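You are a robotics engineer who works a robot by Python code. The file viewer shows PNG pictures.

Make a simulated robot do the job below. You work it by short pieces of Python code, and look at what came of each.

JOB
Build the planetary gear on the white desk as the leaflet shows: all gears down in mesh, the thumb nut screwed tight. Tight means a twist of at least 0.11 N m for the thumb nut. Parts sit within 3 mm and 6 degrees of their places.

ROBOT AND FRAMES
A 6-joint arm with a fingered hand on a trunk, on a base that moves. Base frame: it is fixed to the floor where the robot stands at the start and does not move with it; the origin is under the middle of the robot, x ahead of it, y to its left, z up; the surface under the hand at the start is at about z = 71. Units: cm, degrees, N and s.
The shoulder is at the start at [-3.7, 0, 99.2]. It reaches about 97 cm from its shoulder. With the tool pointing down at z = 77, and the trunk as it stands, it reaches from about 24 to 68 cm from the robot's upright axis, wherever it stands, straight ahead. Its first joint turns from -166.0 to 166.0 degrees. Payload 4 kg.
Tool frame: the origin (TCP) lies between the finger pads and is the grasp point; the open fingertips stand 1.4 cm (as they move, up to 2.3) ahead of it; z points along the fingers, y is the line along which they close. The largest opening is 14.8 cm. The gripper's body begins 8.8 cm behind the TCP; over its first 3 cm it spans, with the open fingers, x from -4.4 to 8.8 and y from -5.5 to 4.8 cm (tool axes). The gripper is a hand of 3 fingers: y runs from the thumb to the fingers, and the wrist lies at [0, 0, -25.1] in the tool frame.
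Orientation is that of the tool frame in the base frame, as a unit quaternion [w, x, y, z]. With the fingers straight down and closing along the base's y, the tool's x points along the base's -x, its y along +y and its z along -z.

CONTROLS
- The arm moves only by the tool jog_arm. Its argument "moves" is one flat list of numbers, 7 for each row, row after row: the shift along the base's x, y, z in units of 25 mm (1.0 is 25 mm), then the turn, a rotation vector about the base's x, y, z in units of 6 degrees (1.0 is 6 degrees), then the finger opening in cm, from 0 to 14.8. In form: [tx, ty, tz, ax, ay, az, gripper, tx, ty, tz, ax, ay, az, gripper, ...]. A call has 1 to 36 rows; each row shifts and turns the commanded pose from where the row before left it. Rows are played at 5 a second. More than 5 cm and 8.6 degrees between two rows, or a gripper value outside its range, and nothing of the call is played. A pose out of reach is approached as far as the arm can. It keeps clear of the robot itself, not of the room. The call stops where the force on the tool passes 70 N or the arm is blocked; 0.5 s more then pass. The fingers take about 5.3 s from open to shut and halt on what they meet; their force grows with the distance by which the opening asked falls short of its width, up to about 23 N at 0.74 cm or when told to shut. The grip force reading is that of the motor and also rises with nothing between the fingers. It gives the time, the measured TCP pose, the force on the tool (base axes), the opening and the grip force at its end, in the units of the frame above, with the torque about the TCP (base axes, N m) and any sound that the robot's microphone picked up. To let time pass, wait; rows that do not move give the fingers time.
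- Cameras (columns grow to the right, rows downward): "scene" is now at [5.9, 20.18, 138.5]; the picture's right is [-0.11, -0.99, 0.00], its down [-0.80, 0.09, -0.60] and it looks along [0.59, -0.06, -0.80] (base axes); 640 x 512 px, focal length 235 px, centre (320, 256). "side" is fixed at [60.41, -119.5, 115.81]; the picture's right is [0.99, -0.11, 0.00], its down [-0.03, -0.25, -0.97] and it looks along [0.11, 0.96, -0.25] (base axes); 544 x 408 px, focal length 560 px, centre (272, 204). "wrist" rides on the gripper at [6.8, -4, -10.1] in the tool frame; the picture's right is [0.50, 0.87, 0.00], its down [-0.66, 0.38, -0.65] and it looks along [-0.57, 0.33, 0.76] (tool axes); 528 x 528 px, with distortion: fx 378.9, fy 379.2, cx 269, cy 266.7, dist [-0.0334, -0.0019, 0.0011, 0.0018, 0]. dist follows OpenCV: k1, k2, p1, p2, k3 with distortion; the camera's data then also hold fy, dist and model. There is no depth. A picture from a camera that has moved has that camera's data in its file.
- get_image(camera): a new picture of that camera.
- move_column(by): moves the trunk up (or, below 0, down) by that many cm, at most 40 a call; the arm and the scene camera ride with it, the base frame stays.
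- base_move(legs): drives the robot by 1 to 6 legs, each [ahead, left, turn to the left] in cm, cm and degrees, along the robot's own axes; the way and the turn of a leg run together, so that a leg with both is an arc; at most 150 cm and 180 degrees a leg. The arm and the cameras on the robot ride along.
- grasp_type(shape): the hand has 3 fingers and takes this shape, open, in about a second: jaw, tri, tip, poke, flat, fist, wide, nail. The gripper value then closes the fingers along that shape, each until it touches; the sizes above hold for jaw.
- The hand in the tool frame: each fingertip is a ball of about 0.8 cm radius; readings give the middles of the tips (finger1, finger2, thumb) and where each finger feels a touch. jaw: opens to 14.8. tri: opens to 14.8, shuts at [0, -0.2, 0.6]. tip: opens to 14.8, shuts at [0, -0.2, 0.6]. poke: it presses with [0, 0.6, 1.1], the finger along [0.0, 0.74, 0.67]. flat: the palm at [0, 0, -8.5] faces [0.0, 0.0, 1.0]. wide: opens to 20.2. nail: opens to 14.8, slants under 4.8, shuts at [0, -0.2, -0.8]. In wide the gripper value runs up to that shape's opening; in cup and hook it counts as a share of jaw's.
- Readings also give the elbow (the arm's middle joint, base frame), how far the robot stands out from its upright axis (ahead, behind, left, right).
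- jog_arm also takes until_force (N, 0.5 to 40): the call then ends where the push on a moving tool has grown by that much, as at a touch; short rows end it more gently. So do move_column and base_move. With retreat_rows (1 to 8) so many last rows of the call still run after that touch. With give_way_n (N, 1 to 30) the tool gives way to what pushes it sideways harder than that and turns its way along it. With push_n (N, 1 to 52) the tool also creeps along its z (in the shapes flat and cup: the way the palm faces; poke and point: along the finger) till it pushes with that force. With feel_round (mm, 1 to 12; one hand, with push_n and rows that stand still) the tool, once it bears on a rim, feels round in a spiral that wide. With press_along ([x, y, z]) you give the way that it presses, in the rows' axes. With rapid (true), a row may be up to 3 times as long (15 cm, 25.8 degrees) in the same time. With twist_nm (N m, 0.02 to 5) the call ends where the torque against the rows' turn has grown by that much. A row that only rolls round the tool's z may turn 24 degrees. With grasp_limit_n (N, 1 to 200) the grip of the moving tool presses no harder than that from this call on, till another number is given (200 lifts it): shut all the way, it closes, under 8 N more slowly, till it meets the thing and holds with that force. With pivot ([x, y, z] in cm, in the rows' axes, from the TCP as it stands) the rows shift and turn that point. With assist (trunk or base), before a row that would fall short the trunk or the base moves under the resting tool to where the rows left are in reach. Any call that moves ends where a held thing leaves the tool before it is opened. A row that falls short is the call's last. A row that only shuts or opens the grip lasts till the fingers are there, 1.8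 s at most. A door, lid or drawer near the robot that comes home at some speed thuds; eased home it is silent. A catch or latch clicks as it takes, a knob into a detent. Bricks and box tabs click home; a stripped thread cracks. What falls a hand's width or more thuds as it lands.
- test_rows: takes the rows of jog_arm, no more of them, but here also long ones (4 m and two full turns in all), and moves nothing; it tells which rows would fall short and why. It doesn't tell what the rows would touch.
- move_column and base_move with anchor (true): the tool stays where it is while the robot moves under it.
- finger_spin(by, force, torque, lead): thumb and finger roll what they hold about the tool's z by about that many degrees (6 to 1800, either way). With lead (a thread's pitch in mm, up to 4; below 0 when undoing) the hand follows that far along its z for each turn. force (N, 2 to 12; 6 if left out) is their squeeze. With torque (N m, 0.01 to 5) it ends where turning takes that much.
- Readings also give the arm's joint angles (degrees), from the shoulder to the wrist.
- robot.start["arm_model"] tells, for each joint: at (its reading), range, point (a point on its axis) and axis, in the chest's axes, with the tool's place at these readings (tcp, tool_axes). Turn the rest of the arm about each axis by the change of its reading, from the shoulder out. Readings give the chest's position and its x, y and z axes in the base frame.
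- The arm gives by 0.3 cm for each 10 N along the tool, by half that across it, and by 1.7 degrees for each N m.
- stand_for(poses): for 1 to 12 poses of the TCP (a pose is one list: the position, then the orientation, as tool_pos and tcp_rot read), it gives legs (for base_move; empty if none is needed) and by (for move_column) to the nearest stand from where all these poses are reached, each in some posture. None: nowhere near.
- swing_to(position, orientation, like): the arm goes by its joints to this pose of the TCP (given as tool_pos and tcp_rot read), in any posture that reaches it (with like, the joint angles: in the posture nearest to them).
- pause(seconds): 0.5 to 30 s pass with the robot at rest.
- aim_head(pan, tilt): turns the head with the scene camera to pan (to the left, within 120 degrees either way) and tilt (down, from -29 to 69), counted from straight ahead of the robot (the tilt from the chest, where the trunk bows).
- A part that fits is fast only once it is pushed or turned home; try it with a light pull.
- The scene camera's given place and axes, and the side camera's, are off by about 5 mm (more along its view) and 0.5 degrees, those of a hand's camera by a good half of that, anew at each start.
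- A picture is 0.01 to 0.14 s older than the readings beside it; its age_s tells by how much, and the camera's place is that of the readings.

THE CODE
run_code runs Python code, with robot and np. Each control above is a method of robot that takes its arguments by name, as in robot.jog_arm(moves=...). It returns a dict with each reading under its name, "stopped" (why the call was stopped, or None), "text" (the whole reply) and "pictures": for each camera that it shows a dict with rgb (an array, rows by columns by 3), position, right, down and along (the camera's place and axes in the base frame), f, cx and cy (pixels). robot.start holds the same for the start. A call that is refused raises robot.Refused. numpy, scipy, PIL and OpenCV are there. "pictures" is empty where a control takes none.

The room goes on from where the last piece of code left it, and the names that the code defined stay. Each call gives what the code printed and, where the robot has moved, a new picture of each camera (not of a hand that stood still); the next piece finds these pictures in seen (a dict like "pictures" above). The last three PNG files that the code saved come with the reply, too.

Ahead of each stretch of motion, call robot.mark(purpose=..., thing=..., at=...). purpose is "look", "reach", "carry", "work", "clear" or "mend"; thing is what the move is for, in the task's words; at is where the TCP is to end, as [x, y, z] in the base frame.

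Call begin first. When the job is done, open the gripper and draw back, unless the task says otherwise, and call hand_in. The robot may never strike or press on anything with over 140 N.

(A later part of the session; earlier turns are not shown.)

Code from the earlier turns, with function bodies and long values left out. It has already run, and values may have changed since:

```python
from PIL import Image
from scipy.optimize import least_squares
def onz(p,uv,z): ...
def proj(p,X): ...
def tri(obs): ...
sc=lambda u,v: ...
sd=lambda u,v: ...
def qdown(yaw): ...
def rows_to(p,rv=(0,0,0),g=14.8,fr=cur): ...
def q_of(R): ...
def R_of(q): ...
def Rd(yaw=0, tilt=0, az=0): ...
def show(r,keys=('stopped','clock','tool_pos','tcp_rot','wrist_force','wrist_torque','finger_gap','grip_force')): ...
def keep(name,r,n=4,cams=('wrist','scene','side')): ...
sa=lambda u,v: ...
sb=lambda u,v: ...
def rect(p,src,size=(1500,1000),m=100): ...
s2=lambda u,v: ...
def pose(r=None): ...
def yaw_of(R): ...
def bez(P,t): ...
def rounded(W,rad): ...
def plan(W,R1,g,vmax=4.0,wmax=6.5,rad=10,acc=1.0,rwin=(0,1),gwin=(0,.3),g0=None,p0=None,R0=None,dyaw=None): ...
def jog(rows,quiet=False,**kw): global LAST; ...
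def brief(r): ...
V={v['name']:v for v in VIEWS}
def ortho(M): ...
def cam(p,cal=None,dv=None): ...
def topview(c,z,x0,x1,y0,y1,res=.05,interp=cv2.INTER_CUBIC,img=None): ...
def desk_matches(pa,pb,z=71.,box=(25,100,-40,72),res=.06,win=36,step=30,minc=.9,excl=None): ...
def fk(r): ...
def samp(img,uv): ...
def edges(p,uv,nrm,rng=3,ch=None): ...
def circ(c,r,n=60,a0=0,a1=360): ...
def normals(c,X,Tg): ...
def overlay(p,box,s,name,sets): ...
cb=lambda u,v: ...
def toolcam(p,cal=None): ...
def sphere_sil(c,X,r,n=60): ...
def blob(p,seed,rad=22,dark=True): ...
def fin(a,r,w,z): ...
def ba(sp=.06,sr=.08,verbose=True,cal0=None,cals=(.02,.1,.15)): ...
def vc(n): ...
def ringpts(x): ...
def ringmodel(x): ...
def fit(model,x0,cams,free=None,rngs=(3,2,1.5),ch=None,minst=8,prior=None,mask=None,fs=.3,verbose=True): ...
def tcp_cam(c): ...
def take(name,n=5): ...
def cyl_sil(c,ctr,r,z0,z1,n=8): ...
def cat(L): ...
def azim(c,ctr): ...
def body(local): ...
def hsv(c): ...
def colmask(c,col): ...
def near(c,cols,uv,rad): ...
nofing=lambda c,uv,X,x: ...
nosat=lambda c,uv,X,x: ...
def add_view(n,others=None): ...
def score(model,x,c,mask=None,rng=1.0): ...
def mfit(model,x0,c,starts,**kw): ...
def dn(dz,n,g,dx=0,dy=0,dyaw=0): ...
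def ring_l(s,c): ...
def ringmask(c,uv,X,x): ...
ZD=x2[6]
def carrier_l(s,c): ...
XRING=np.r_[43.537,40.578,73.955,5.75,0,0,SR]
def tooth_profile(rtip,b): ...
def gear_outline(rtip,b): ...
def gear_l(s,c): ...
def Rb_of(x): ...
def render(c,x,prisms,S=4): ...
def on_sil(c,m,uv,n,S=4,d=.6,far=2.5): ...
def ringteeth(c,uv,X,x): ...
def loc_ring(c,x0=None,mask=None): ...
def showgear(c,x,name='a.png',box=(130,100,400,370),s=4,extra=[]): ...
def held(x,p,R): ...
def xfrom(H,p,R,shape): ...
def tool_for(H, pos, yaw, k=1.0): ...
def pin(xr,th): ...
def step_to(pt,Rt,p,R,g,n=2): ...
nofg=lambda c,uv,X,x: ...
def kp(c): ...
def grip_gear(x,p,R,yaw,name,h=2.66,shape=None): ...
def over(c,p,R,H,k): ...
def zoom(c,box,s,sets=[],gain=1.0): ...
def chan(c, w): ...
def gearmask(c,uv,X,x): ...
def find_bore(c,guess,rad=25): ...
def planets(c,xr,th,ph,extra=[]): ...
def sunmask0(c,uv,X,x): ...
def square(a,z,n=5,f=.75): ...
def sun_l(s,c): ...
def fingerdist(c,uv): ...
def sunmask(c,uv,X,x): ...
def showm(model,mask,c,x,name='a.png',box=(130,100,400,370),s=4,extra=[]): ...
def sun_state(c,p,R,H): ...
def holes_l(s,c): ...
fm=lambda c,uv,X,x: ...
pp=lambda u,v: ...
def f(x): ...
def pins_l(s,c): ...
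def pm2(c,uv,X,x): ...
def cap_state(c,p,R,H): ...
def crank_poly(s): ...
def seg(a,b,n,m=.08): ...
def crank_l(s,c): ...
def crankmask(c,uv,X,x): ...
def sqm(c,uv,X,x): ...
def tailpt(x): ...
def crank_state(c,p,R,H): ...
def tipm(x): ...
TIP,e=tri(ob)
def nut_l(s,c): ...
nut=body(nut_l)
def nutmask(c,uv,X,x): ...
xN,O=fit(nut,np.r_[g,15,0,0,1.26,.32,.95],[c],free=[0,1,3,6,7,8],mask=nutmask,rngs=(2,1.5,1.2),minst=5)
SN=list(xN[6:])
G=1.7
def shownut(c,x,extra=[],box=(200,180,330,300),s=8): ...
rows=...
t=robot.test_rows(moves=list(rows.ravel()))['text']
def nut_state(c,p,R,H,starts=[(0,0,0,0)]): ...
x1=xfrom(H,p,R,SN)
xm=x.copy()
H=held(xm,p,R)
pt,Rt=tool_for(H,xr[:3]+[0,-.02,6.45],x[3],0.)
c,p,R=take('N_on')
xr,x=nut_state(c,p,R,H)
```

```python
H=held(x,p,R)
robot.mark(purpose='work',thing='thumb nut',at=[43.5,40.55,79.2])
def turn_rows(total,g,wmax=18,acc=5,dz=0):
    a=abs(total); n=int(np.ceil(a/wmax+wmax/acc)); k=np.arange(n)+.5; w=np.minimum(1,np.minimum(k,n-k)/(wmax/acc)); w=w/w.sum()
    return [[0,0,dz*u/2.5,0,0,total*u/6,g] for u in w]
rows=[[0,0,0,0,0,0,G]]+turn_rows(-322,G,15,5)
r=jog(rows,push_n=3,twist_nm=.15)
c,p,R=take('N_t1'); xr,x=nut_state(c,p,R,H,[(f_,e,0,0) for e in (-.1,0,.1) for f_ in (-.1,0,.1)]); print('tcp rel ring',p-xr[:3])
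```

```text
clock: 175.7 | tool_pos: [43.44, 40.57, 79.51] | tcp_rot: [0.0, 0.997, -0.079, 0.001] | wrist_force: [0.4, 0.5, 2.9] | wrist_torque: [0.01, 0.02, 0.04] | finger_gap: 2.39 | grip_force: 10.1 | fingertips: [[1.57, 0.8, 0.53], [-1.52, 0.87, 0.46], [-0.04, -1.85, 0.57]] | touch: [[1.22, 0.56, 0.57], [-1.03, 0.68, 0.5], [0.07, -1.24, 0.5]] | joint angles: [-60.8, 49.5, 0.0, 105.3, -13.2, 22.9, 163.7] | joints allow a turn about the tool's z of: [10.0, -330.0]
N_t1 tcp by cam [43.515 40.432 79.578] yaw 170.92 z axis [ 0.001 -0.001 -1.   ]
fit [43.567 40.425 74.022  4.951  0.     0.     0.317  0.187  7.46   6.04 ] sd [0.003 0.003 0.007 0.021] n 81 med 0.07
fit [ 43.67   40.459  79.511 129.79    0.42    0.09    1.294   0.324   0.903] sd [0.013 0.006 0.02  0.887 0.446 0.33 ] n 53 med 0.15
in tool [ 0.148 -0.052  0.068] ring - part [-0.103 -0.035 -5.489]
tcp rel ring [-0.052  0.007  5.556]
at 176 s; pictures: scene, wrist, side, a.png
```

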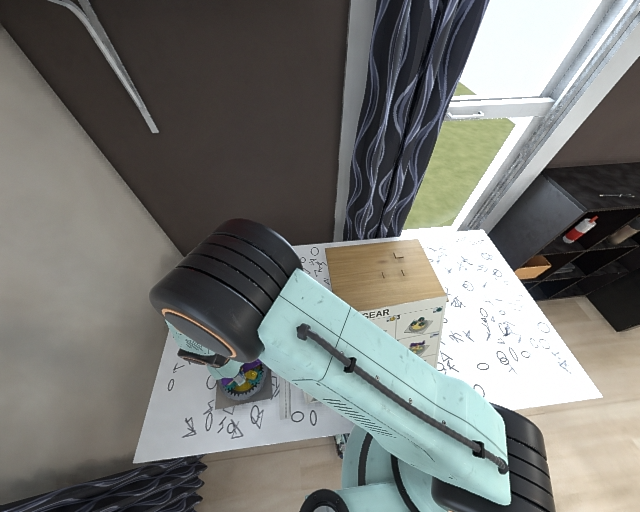

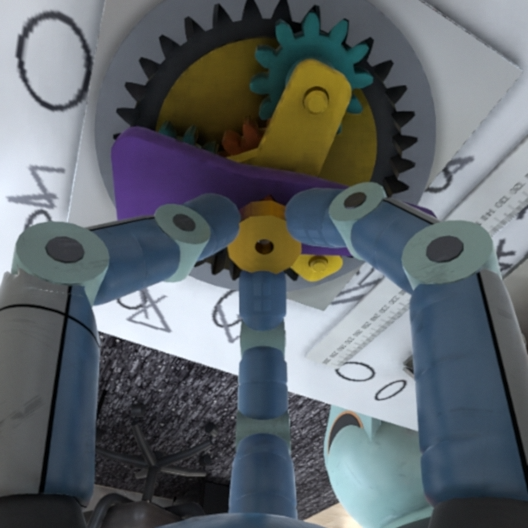

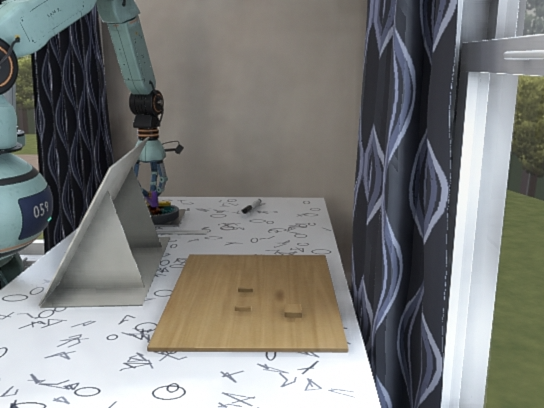

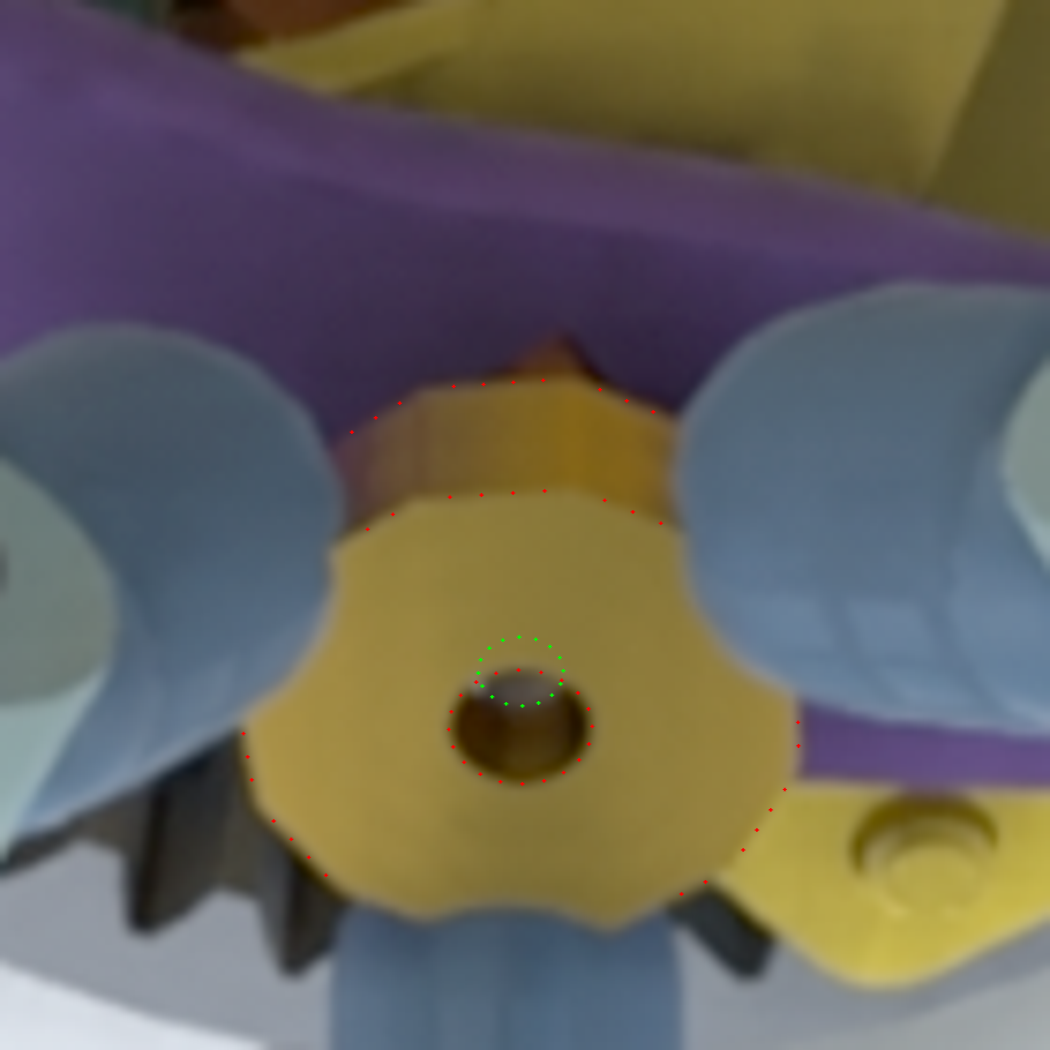

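```python
def loc_desk(n,refs=('start','base','car_over','car_in')):
    pts=[];uvs=[]
    for a in refs:
        m=desk_matches(V[a]['wrist'],V[n]['wrist'],ZD,box=(20,100,-40,72),minc=.85)
        if len(m): pts.append(onz(vc(a),m[:,:2],ZD).reshape(-1,3)); uvs.append(m[:,2:])
    if not pts: print('no desk marks'); return None
    pts=np.vstack(pts); uvs=np.vstack(uvs)
    s=least_squares(lambda d:np.r_[((proj(cam(V[n]['wrist'],None,d),pts)-uvs)/.5).ravel(),d/[.07,.07,.07,.1,.1,.3]],np.zeros(6),loss='soft_l1')
    print(n,len(pts),'dv',s.x); return cam(V[n]['wrist'],None,s.x)
for n in ('K_rel','N_on','N_t1'):
    k=loc_desk(n)
    if k is not None: loc_ring(k)
a=topview(vc('N_on'),71.0,24,54,22,58,.04)[0]; b=topview(vc('N_t1'),71.0,24,54,22,58,.04)[0]
Image.fromarray(np.dstack([a[...,1],b[...,1],b[...,1]])).resize((1350,1125)).save('a.png')
```

```text
K_rel 382 dv [ 0.105  0.068 -0.034  0.139 -0.028  0.069]
fit [43.554 40.569 73.922  5.75   0.     0.     0.317  0.187  7.46   6.04 ] sd [0.005 0.004 0.013 0.025] n 89 med 0.08
N_on 8 dv [ 0.009  0.014  0.046  0.041  0.021 -0.06 ]
fit [43.512 40.565 73.926  5.716  0.     0.     0.317  0.187  7.46   6.04 ] sd [0.003 0.003 0.008 0.021] n 83 med 0.07
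N_t1 2 dv [ 0.016 -0.003 -0.023  0.002 -0.029  0.052]
fit [43.593 40.415 73.996  5.003  0.     0.     0.317  0.187  7.46   6.04 ] sd [0.003 0.003 0.007 0.022] n 81 med 0.07
at 176 s; pictures: a.png
```

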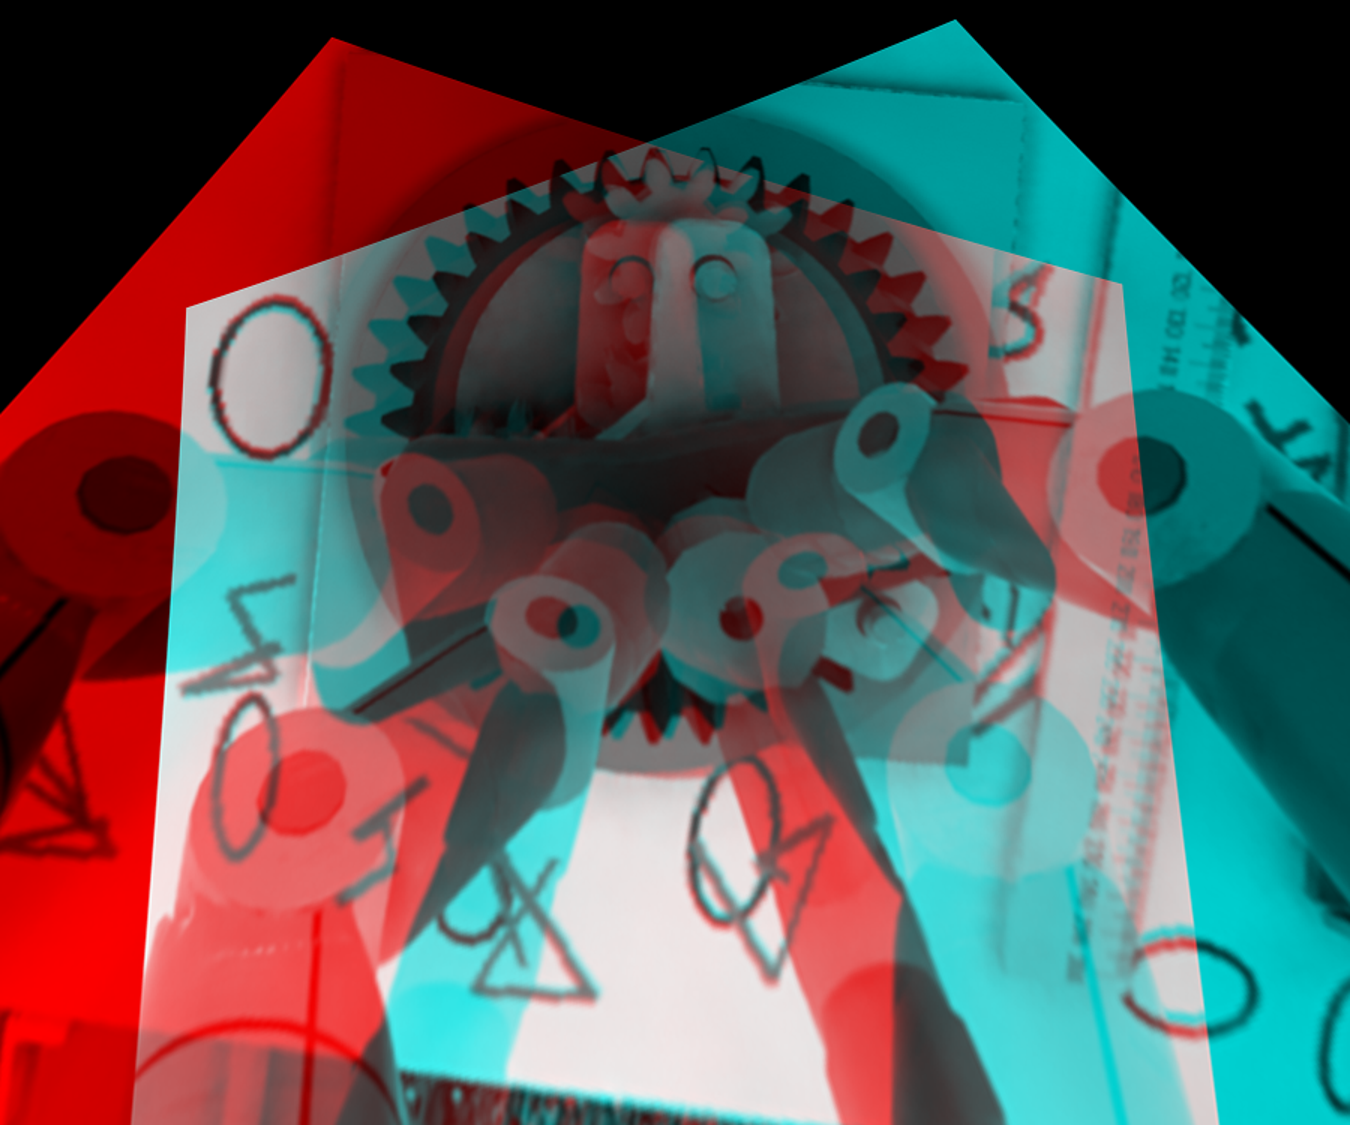

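```python
k=V['C_rel']['wrist']; tc=toolcam(k)
for nm,seed,a,sg in (('thumb dip',(162,212),270,1),('f1 dip',(376,194),30,-1),('thumb pip',(41,245),270,1),('f1 pip',(467,245),30,-1)):
    uv,_=blob(k,seed,26); s=least_squares(lambda y:proj(tc,fin(a,y[0],sg*(.9 if 'dip' in nm else .98),y[1]))-uv,[4,-1]); print(nm,s.x)
k=vc('N_on'); xq=loc_ring(k)
kt,e=tri([(vc('N_on'),(456,181)),(vc('N_over'),(449,161))]); print(kt-xq[:3],e)
for z in (6.5,6.6,6.7): q=onz(k,(456,181),xq[2]+z)-xq[:3]; print(q,np.hypot(*q[:2]))
```

```text
thumb dip [ 3.55  -1.538]
f1 dip [ 4.078 -1.093]
thumb pip [ 5.452 -4.314]
f1 pip [ 5.271 -4.256]
fit [43.506 40.531 73.875  5.769  0.     0.     0.317  0.187  7.46   6.04 ] sd [0.003 0.003 0.008 0.021] n 83 med 0.07
[ 0.668 -6.336  5.684] [array([ 0.6, -0.3]), array([-0.6,  0.3])]
[ 1.206 -6.012  6.5  ] 6.131762330094589
[ 1.273 -5.975  6.6  ] 6.108597093343092
[ 1.339 -5.937  6.7  ] 6.08629958368335
at 176 s; pictures: none, as the robot has not moved
```

```python
def z_on_axis(k,xq,uv,r=0):
    d=k['position'][:2]-xq[:2]; d=d/np.linalg.norm(d)*r
    s=least_squares(lambda z:proj(k,xq[:3]+[d[0],d[1],z[0]])-uv,[5.]); return s.x[0],s.fun
for n,uv in (('P_in',(245+258/12-.5,260+143/12-.5)),('S_in',(246+(813-540)/12-.5,258+142/12-.5))):
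    k=vc(n); xq=loc_ring(k); print('shoulder',z_on_axis(k,xq,np.array(uv),.305))
XRING[:4]=[43.57,40.46,73.96,5.0]
print('nut top now',z_on_axis(c,xr,proj(c,x[:3])))
k=vc('N_on'); xq=loc_ring(k); print('nut top before',z_on_axis(k,xq,proj(k,[43.562,40.52,79.606])))
def wind_back(a,g_open=3.25,dz=0.,dxy=(0,0)):
    rows=np.array(turn_rows(a,g_open,22,7))
    up=[[0,0,.1/2.5,0,0,0,g_open]]
    return [[0,0,0,0,0,0,g_open],[0,0,.6/2.5,0,0,5/6,g_open]]+list(turn_rows(a-10,g_open,23,9))+[[dxy[0]/2.5,dxy[1]/2.5,(dz-.6)/2.5,0,0,5/6,g_open]]
rows=wind_back(330,dz=.02)+[[0,0,0,0,0,0,G]]*2
t=robot.test_rows(moves=[float(v) for v in np.array(rows).ravel()])['text']; print(len(rows),t); assert t.startswith('every')
r=jog(rows,grasp_limit_n=8)
c,p,R=take('N_g2'); xr,x=nut_state(c,p,R,H,[(f_,e,0,0) for e in (-.1,0,.1) for f_ in (-.1,0,.1)]); print('tcp rel ring',p-xr[:3],'nut top',z_on_axis(c,xr,proj(c,x[:3])))
```

```text
fit [43.452 40.636 73.871  5.763  0.     0.     0.317  0.187  7.46   6.04 ] sd [0.002 0.002 0.005 0.016] n 91 med 0.07
shoulder (np.float64(3.7534156351320287), array([0.345, 0.001]))
fit [43.476 40.618 73.921  5.697  0.     0.     0.317  0.187  7.46   6.04 ] sd [0.002 0.002 0.004 0.014] n 112 med 0.07
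shoulder (np.float64(3.740274882281707), array([-0.139, -0.   ]))
nut top now (np.float64(5.347552419093724), array([-0.052, -0.001]))
fit [43.506 40.531 73.875  5.769  0.     0.     0.317  0.187  7.46   6.04 ] sd [0.003 0.003 0.008 0.021] n 83 med 0.07
nut top before (np.float64(5.656550350379559), array([0.209, 0.002]))
22 every row is in reach
fingertips at the last pose, as now bent (base frame): [[44.2, 38.9, 79.0], [41.7, 40.8, 79.0], [44.5, 41.9, 79.0]]
clock: 181.8 | tool_pos: [43.48, 40.53, 79.44] | tcp_rot: [0.0, 0.943, -0.334, 0.002] | wrist_force: [0.7, -0.8, -0.2] | mean force: [0.13, -0.54, -0.31] | wrist_torque: [-0.04, 0.0, 0.0] | finger_gap: 2.31 | grip_force: 5.2 | fingertips: [[1.62, 0.91, 0.59], [-1.52, 0.87, 0.46], [-0.02, -1.95, 0.49]] | touch: [[1.16, 0.49, 0.56], [-1.06, 0.38, 0.51], [0.02, -1.29, 0.49]] | joint angles: [-60.9, 49.7, 0.0, 105.3, -13.5, 22.7, -166.0] | joints allow a turn about the tool's z of: [340.0, 0.0]
N_g2 tcp by cam [43.437 40.523 79.293] yaw 140.94 z axis [ 0.002 -0.002 -1.   ]
fit [43.566 40.558 73.897  5.661  0.     0.     0.317  0.187  7.46   6.04 ] sd [0.003 0.003 0.008 0.021] n 83 med 0.08
fit [ 43.679  40.537  79.404 100.454   0.025  -0.03    1.294   0.324   0.903] sd [0.012 0.004 0.018 0.776 0.39  0.276] n 59 med 0.11
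in tool [ 0.179 -0.163 -0.11 ] ring - part [-0.113  0.021 -5.506]
tcp rel ring [-0.129 -0.035  5.396] nut top (np.float64(5.357480807093985), array([0.019, 0.   ]))
at 182 s; pictures: scene, wrist, side, a.png
```

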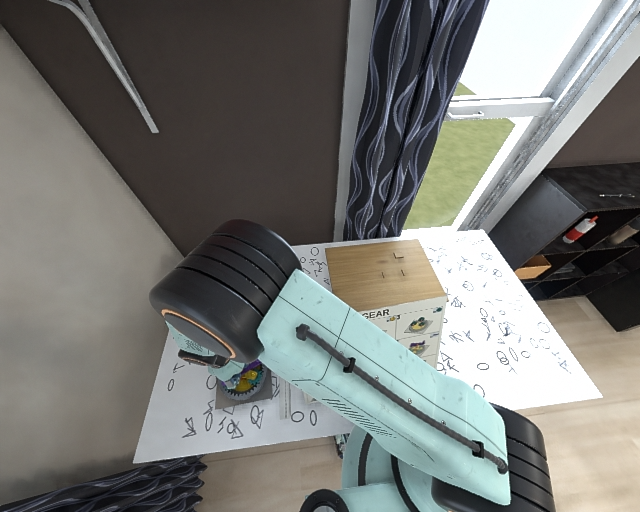

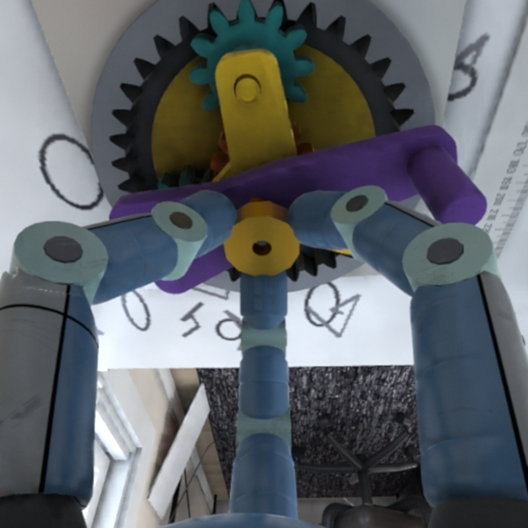

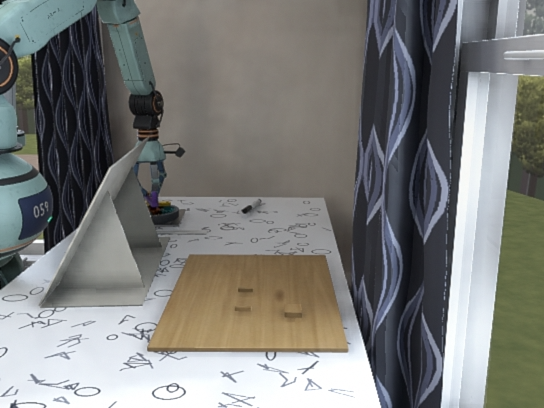

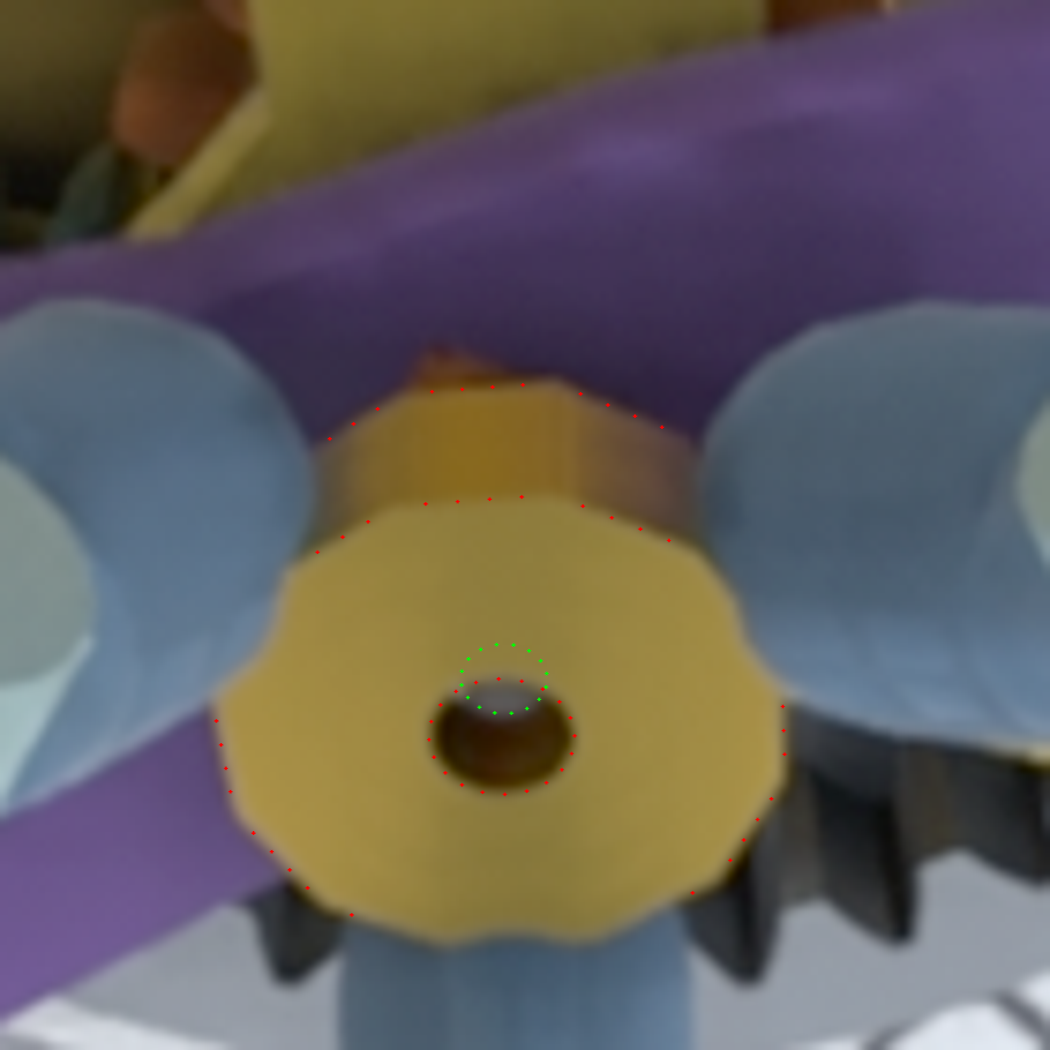

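```python
XRING[:4]=[43.537,40.578,73.955,5.75]
H=held(x,p,R)
rows=[[.07/2.5,.03/2.5,0,0,0,0,G]]+turn_rows(-330,G,14,5)
r=jog(rows,push_n=2,twist_nm=.12)
c,p,R=take('N_t2'); xr,x=nut_state(c,p,R,H,[(f_,e,0,0) for e in (-.1,0,.1) for f_ in (-.1,0,.1)]); print('tcp rel ring',p-xr[:3],'nut top',z_on_axis(c,xr,proj(c,x[:3])))
```

```text
clock: 187.8 | tool_pos: [43.58, 40.52, 79.18] | tcp_rot: [0.001, 0.997, -0.078, 0.002] | wrist_force: [0.8, -2.2, 2.6] | wrist_torque: [0.0, 0.0, 0.01] | finger_gap: 2.35 | grip_force: 8.1 | fingertips: [[1.55, 0.91, 0.48], [-1.49, 0.89, 0.57], [-0.02, -1.95, 0.49]] | touch: [[1.09, 0.5, 0.55], [-1.11, 0.49, 0.47], [-0.04, -1.31, 0.49]] | joint angles: [-60.8, 50.0, 0.0, 105.1, -13.7, 22.6, 164.1] | joints allow a turn about the tool's z of: [10.0, -330.0]
N_t2 tcp by cam [43.536 40.388 79.186] yaw 171.01 z axis [ 0.003 -0.003 -1.   ]
fit [43.589 40.478 73.994  4.961  0.     0.     0.317  0.187  7.46   6.04 ] sd [0.003 0.003 0.007 0.021] n 82 med 0.08
fit [ 43.685  40.515  79.383 132.721   0.524  -0.029   1.294   0.324   0.903] sd [0.013 0.005 0.019 0.792 0.424 0.3  ] n 57 med 0.13
in tool [ 0.128 -0.149 -0.197] ring - part [-0.096 -0.038 -5.389]
tcp rel ring [-0.053 -0.09   5.192] nut top (np.float64(5.258056505135525), array([0.115, 0.002]))
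at 188 s; pictures: scene, wrist, side, a.png
```

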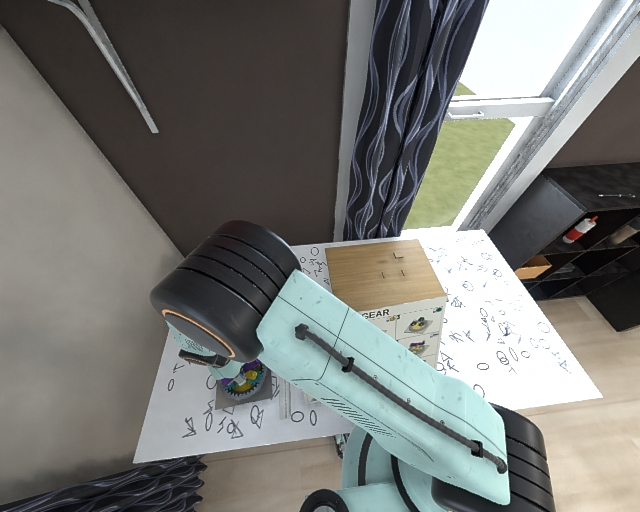

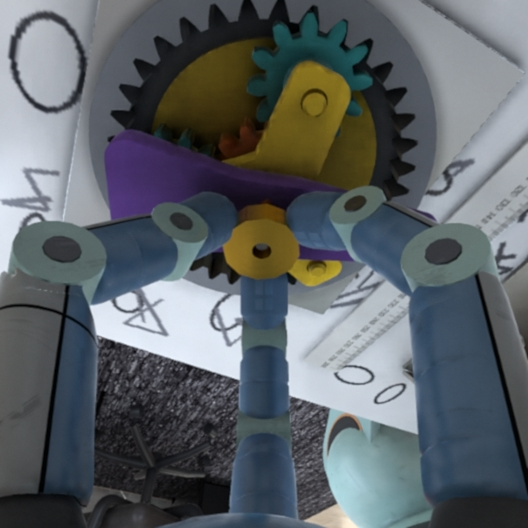

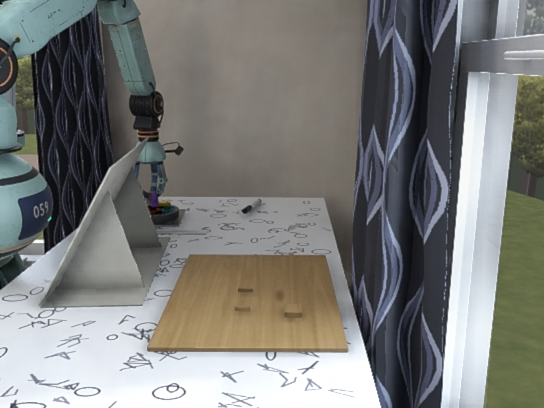

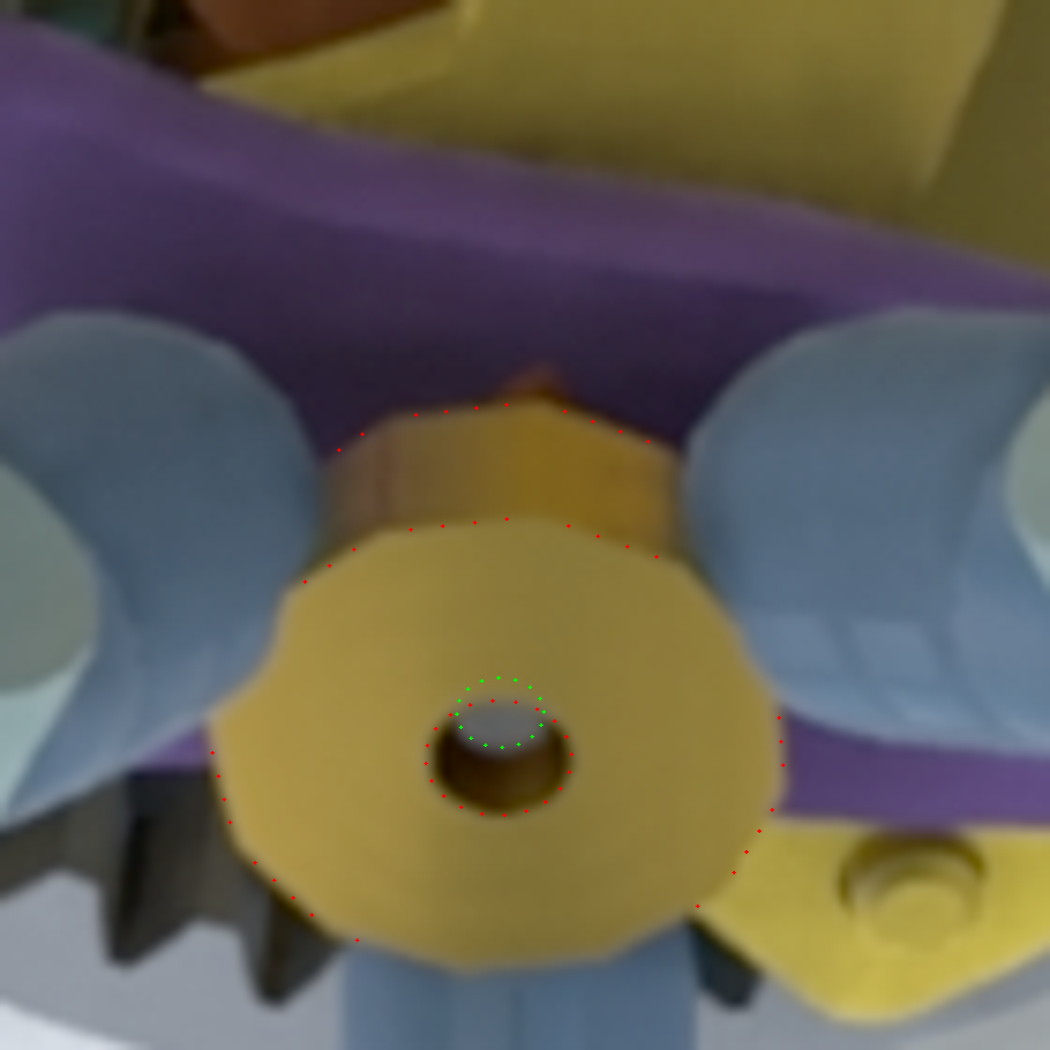

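```python
def stroke(name,dz,dxy,wmax=14,tw=.1):
    global c,p,R,xr,x,H
    r=jog(wind_back(330,dz=dz,dxy=dxy)+[[0,0,0,0,0,0,G]]*2,grasp_limit_n=8)
    assert r['stopped'] is None and r['grip_force']>3 and r['joint angles'][6]>-169.5
    r=jog(turn_rows(-330,G,wmax,5),push_n=1.5,twist_nm=tw)
    c,p,R=take(name); H=(np.array([.1,-.1,0]),H[1])
    xr,x=nut_state(c,p,R,H,[(f_,e,0,d) for e in (-.1,0,.1) for f_ in (-.1,0,.1) for d in (-8,0,8)]); print('tcp rel ring',p-xr[:3],'nut top',z_on_axis(c,xr,proj(c,x[:3])))
    H=held(x,p,R); return r
H=held(x,p,R)
r=stroke('N_t3',.3,(0,.02))
```

```text
clock: 194.1 | tool_pos: [43.38, 40.61, 79.34] | tcp_rot: [0.001, 0.944, -0.331, 0.002] | wrist_force: [1.1, -0.5, -0.6] | mean force: [0.99, -1.02, 0.12] | wrist_torque: [-0.01, -0.01, 0.0] | finger_gap: 2.34 | grip_force: 5.5 | fingertips: [[1.59, 0.95, 0.57], [-1.49, 0.89, 0.57], [-0.02, -1.95, 0.49]] | touch: [[1.09, 0.85, 0.6], [-0.97, 0.55, 0.51], [-0.14, -1.29, 0.57]] | joint angles: [-60.9, 49.9, 0.0, 105.1, -13.7, 22.9, -166.1] | joints allow a turn about the tool's z of: [340.0, 0.0]
clock: 199.8 | tool_pos: [43.43, 40.54, 79.23] | tcp_rot: [-0.001, 0.997, -0.078, 0.001] | wrist_force: [3.4, -0.6, 2.9] | wrist_torque: [0.01, -0.04, 0.0] | finger_gap: 2.28 | grip_force: 8.0 | fingertips: [[1.59, 0.95, 0.57], [-1.49, 0.89, 0.57], [0.0, -1.85, 0.51]] | touch: [[1.12, 0.87, 0.62], [-1.05, 0.59, 0.56], [-0.09, -1.29, 0.52]] | joint angles: [-60.8, 50.0, 0.0, 105.3, -13.4, 22.2, 163.7] | joints allow a turn about the tool's z of: [10.0, -330.0]
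N_t3 tcp by cam [43.46  40.618 79.201] yaw 171.10 z axis [ 0.003  0.002 -1.   ]
fit [43.496 40.593 74.007  4.588  0.     0.     0.317  0.187  7.46   6.04 ] sd [0.003 0.003 0.007 0.022] n 81 med 0.09
fit [ 43.589  40.634  79.3   134.498   0.561  -0.088   1.294   0.324   0.903] sd [0.013 0.005 0.019 0.813 0.391 0.328] n 58 med 0.13
in tool [ 0.125 -0.035 -0.098] ring - part [-0.094 -0.041 -5.293]
tcp rel ring [-0.035  0.026  5.194] nut top (np.float64(5.161624269851126), array([0.202, 0.003]))
at 200 s; pictures: scene, wrist, side, a.png
```

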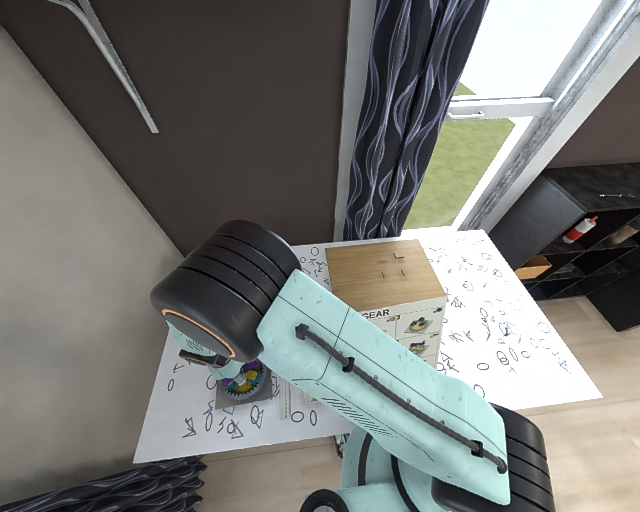

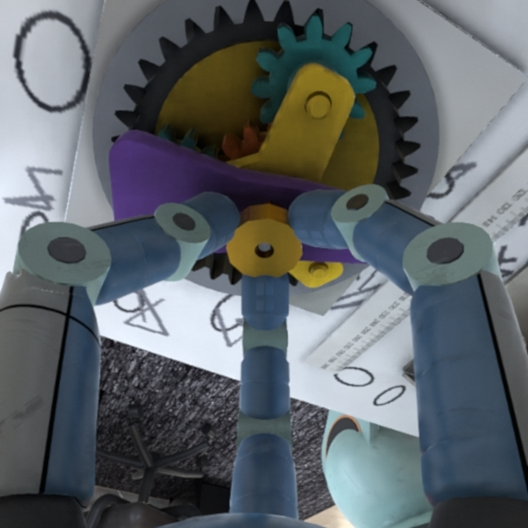

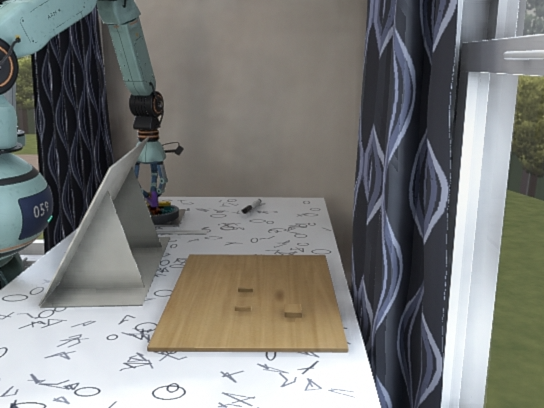

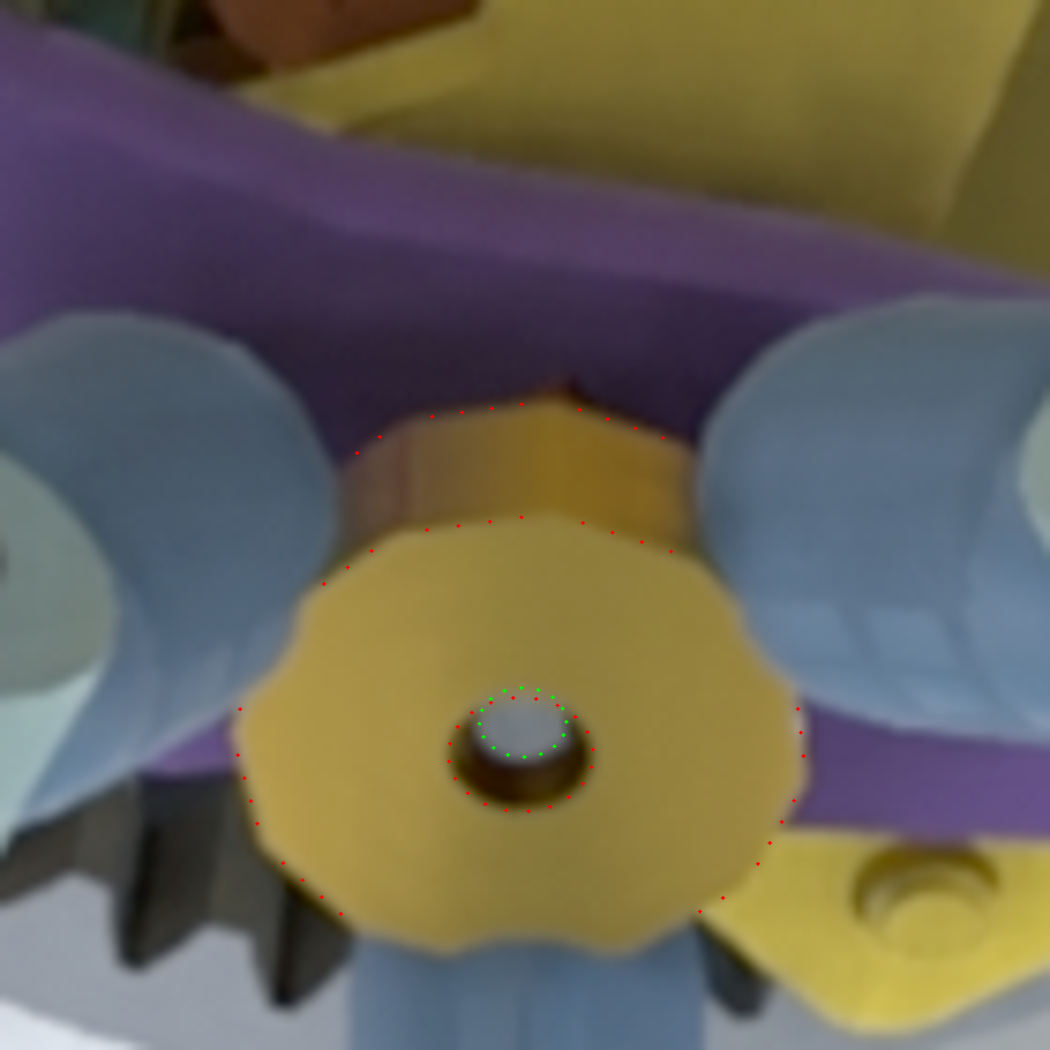

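```python
r=stroke('N_t4',.22,(.05,0),wmax=11)
```

```text
clock: 205.9 | tool_pos: [43.52, 40.6, 79.3] | tcp_rot: [0.002, 0.943, -0.333, 0.002] | wrist_force: [-0.3, 0.3, 0.6] | mean force: [0.02, 0.33, -0.24] | wrist_torque: [0.04, -0.05, 0.01] | finger_gap: 2.17 | grip_force: 5.2 | fingertips: [[1.59, 0.95, 0.57], [-1.62, 0.91, 0.51], [-0.02, -1.96, 0.57]] | touch: [[1.11, 0.56, 0.56], [-0.97, 0.69, 0.47], [0.16, -1.3, 0.57]] | joint angles: [-60.8, 49.8, 0.0, 105.1, -13.4, 23.0, -166.3] | joints allow a turn about the tool's z of: [340.0, 0.0]
clock: 213.0 | tool_pos: [43.59, 40.53, 79.13] | tcp_rot: [-0.001, 0.997, -0.078, 0.001] | wrist_force: [1.1, 1.9, 0.7] | wrist_torque: [-0.02, -0.03, 0.01] | finger_gap: 2.36 | grip_force: 5.6 | fingertips: [[1.46, 1.01, 0.51], [-1.65, 1.02, 0.54], [-0.03, -1.84, 0.51]] | touch: [[1.01, 0.7, 0.5], [-0.97, 0.79, 0.51], [0.25, -1.31, 0.45]] | joint angles: [-60.7, 50.0, 0.0, 105.1, -13.2, 22.5, 163.5] | joints allow a turn about the tool's z of: [10.0, -330.0]
N_t4 tcp by cam [43.472 40.627 79.208] yaw 171.03 z axis [ 0.002  0.    -1.   ]
fit [43.493 40.593 74.006  5.789  0.     0.     0.317  0.187  7.46   6.04 ] sd [0.003 0.003 0.007 0.022] n 82 med 0.09
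fit [ 43.582  40.636  79.203 134.396   0.283   0.058   1.294   0.324   0.903] sd [0.014 0.006 0.02  0.868 0.425 0.33 ] n 51 med 0.14
in tool [ 0.108 -0.026  0.005] ring - part [-0.09  -0.043 -5.198]
tcp rel ring [-0.021  0.034  5.202] nut top (np.float64(5.069895058223538), array([0.291, 0.003]))
at 213 s; pictures: scene, wrist, side, a.png
```

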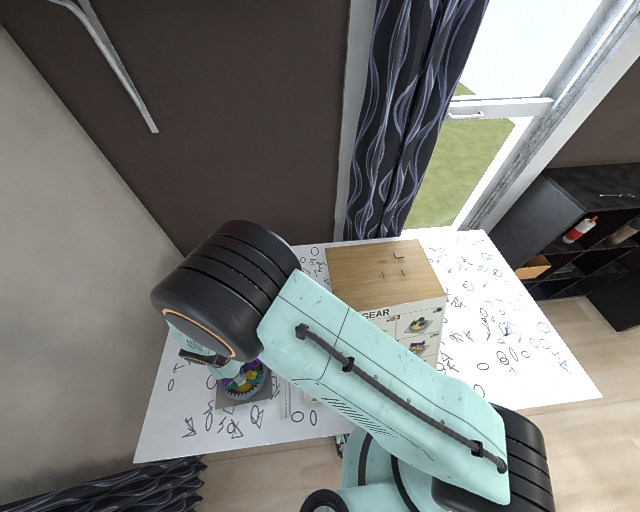

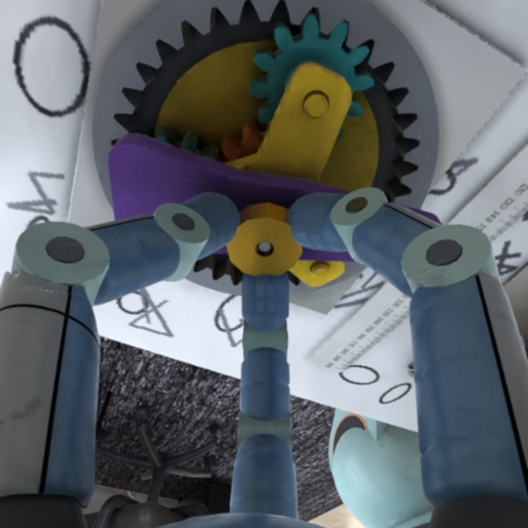

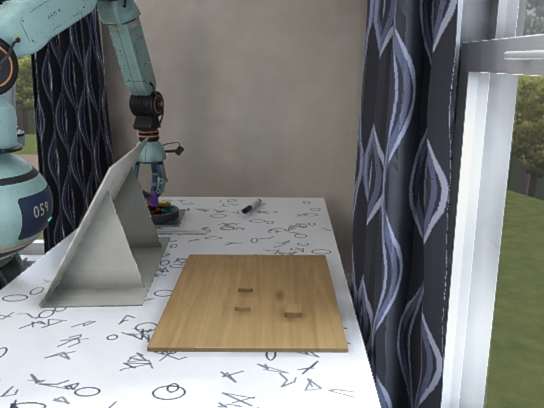

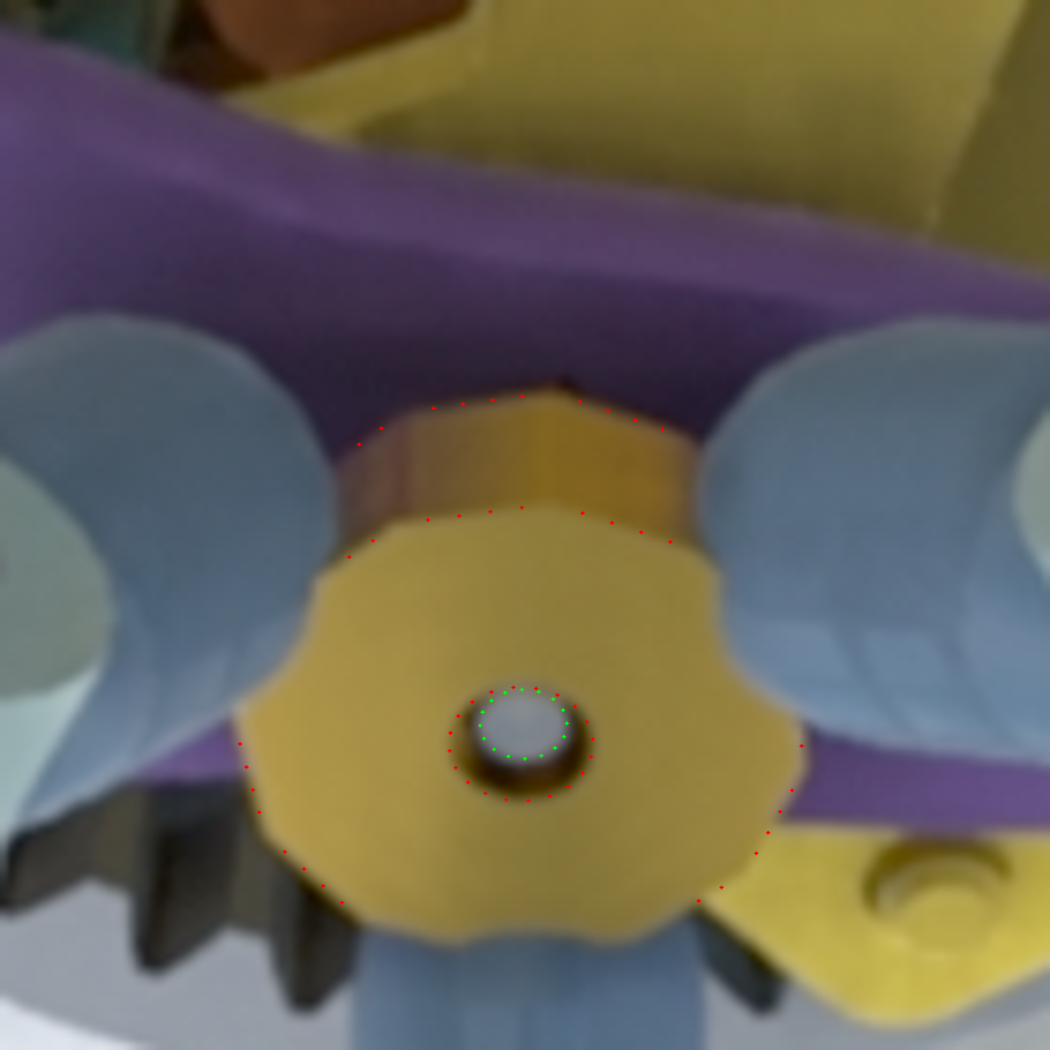

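```python
G=1.3
r=jog(wind_back(330,dz=.1,dxy=(0,.02))+[[0,0,0,0,0,0,G]]*2,grasp_limit_n=11)
assert r['stopped'] is None and r['grip_force']>3
rows=[[0,0,0,0,0,-3/6,G]]+[[0,0,0,0,0,-1,G]]*34
r=jog(rows,push_n=2,twist_nm=.12)
def nut_look(name):
    global c,p,R,xr,x,H
    c,p,R=take(name); H=(np.array([.1,-.05,0]),H[1])
    xr,x=nut_state(c,p,R,H,[(f_,e,0,d) for e in (-.1,0,.1) for f_ in (-.1,0,.1) for d in (-8,0,8)]); print('tcp rel ring',p-xr[:3],'nut top',z_on_axis(c,xr,proj(c,x[:3])),'nut angle to ring',(x[3]-xr[3])%30)
    H=held(x,p,R)
nut_look('N_t5')
```

```text
clock: 219.2 | tool_pos: [43.57, 40.57, 79.14] | tcp_rot: [0.002, 0.943, -0.334, 0.003] | wrist_force: [0.6, -0.5, -0.5] | mean force: [0.09, -0.43, -0.09] | wrist_torque: [0.0, -0.01, 0.01] | finger_gap: 2.21 | grip_force: 7.2 | fingertips: [[1.66, 0.91, 0.67], [-1.66, 0.87, 0.5], [-0.03, -1.84, 0.51]] | touch: [[1.15, 0.6, 0.69], [-1.09, 0.46, 0.55], [-0.01, -1.18, 0.6]] | joint angles: [-60.9, 50.1, 0.0, 104.8, -13.8, 23.0, -165.6] | joints allow a turn about the tool's z of: [340.0, 0.0]
clock: 224.6 | tool_pos: [43.64, 40.68, 79.09] | tcp_rot: [0.0, -0.09, 0.996, 0.001] | wrist_force: [2.2, -0.5, 0.7] | wrist_torque: [0.0, 0.04, 0.11] | finger_gap: 2.31 | grip_force: 11.2 | fingertips: [[1.64, 0.83, 0.51], [-1.51, 0.93, 0.43], [-0.03, -1.84, 0.51]] | touch: [[1.24, 0.48, 0.53], [-1.06, 0.74, 0.55], [0.1, -1.29, 0.49]] | joint angles: [-60.6, 50.3, 0.0, 104.7, -13.0, 22.8, -36.1] | joints allow a turn about the tool's z of: [210.0, -130.0] | stopped in row 23: the torque grew by the amount asked; the commanded pose is now the measured one
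N_t5 tcp by cam [43.599 40.527 79.08 ] yaw 10.24 z axis [-0.001  0.001 -1.   ]
fit [43.5   40.49  73.988  5.703  0.     0.     0.317  0.187  7.46   6.04 ] sd [0.003 0.003 0.008 0.025] n 69 med 0.06
fit [ 43.432  40.419  79.145 -45.611   0.207   0.01    1.294   0.324   0.903] sd [0.011 0.01  0.02  0.921 0.422 0.401] n 49 med 0.11
in tool [ 0.184 -0.077 -0.065] ring - part [ 0.069  0.071 -5.157]
tcp rel ring [0.098 0.037 5.091] nut top (np.float64(5.030014830137326), array([0.347, 0.003])) nut angle to ring 8.686834032746077
at 225 s; pictures: scene, wrist, side, a.png
```

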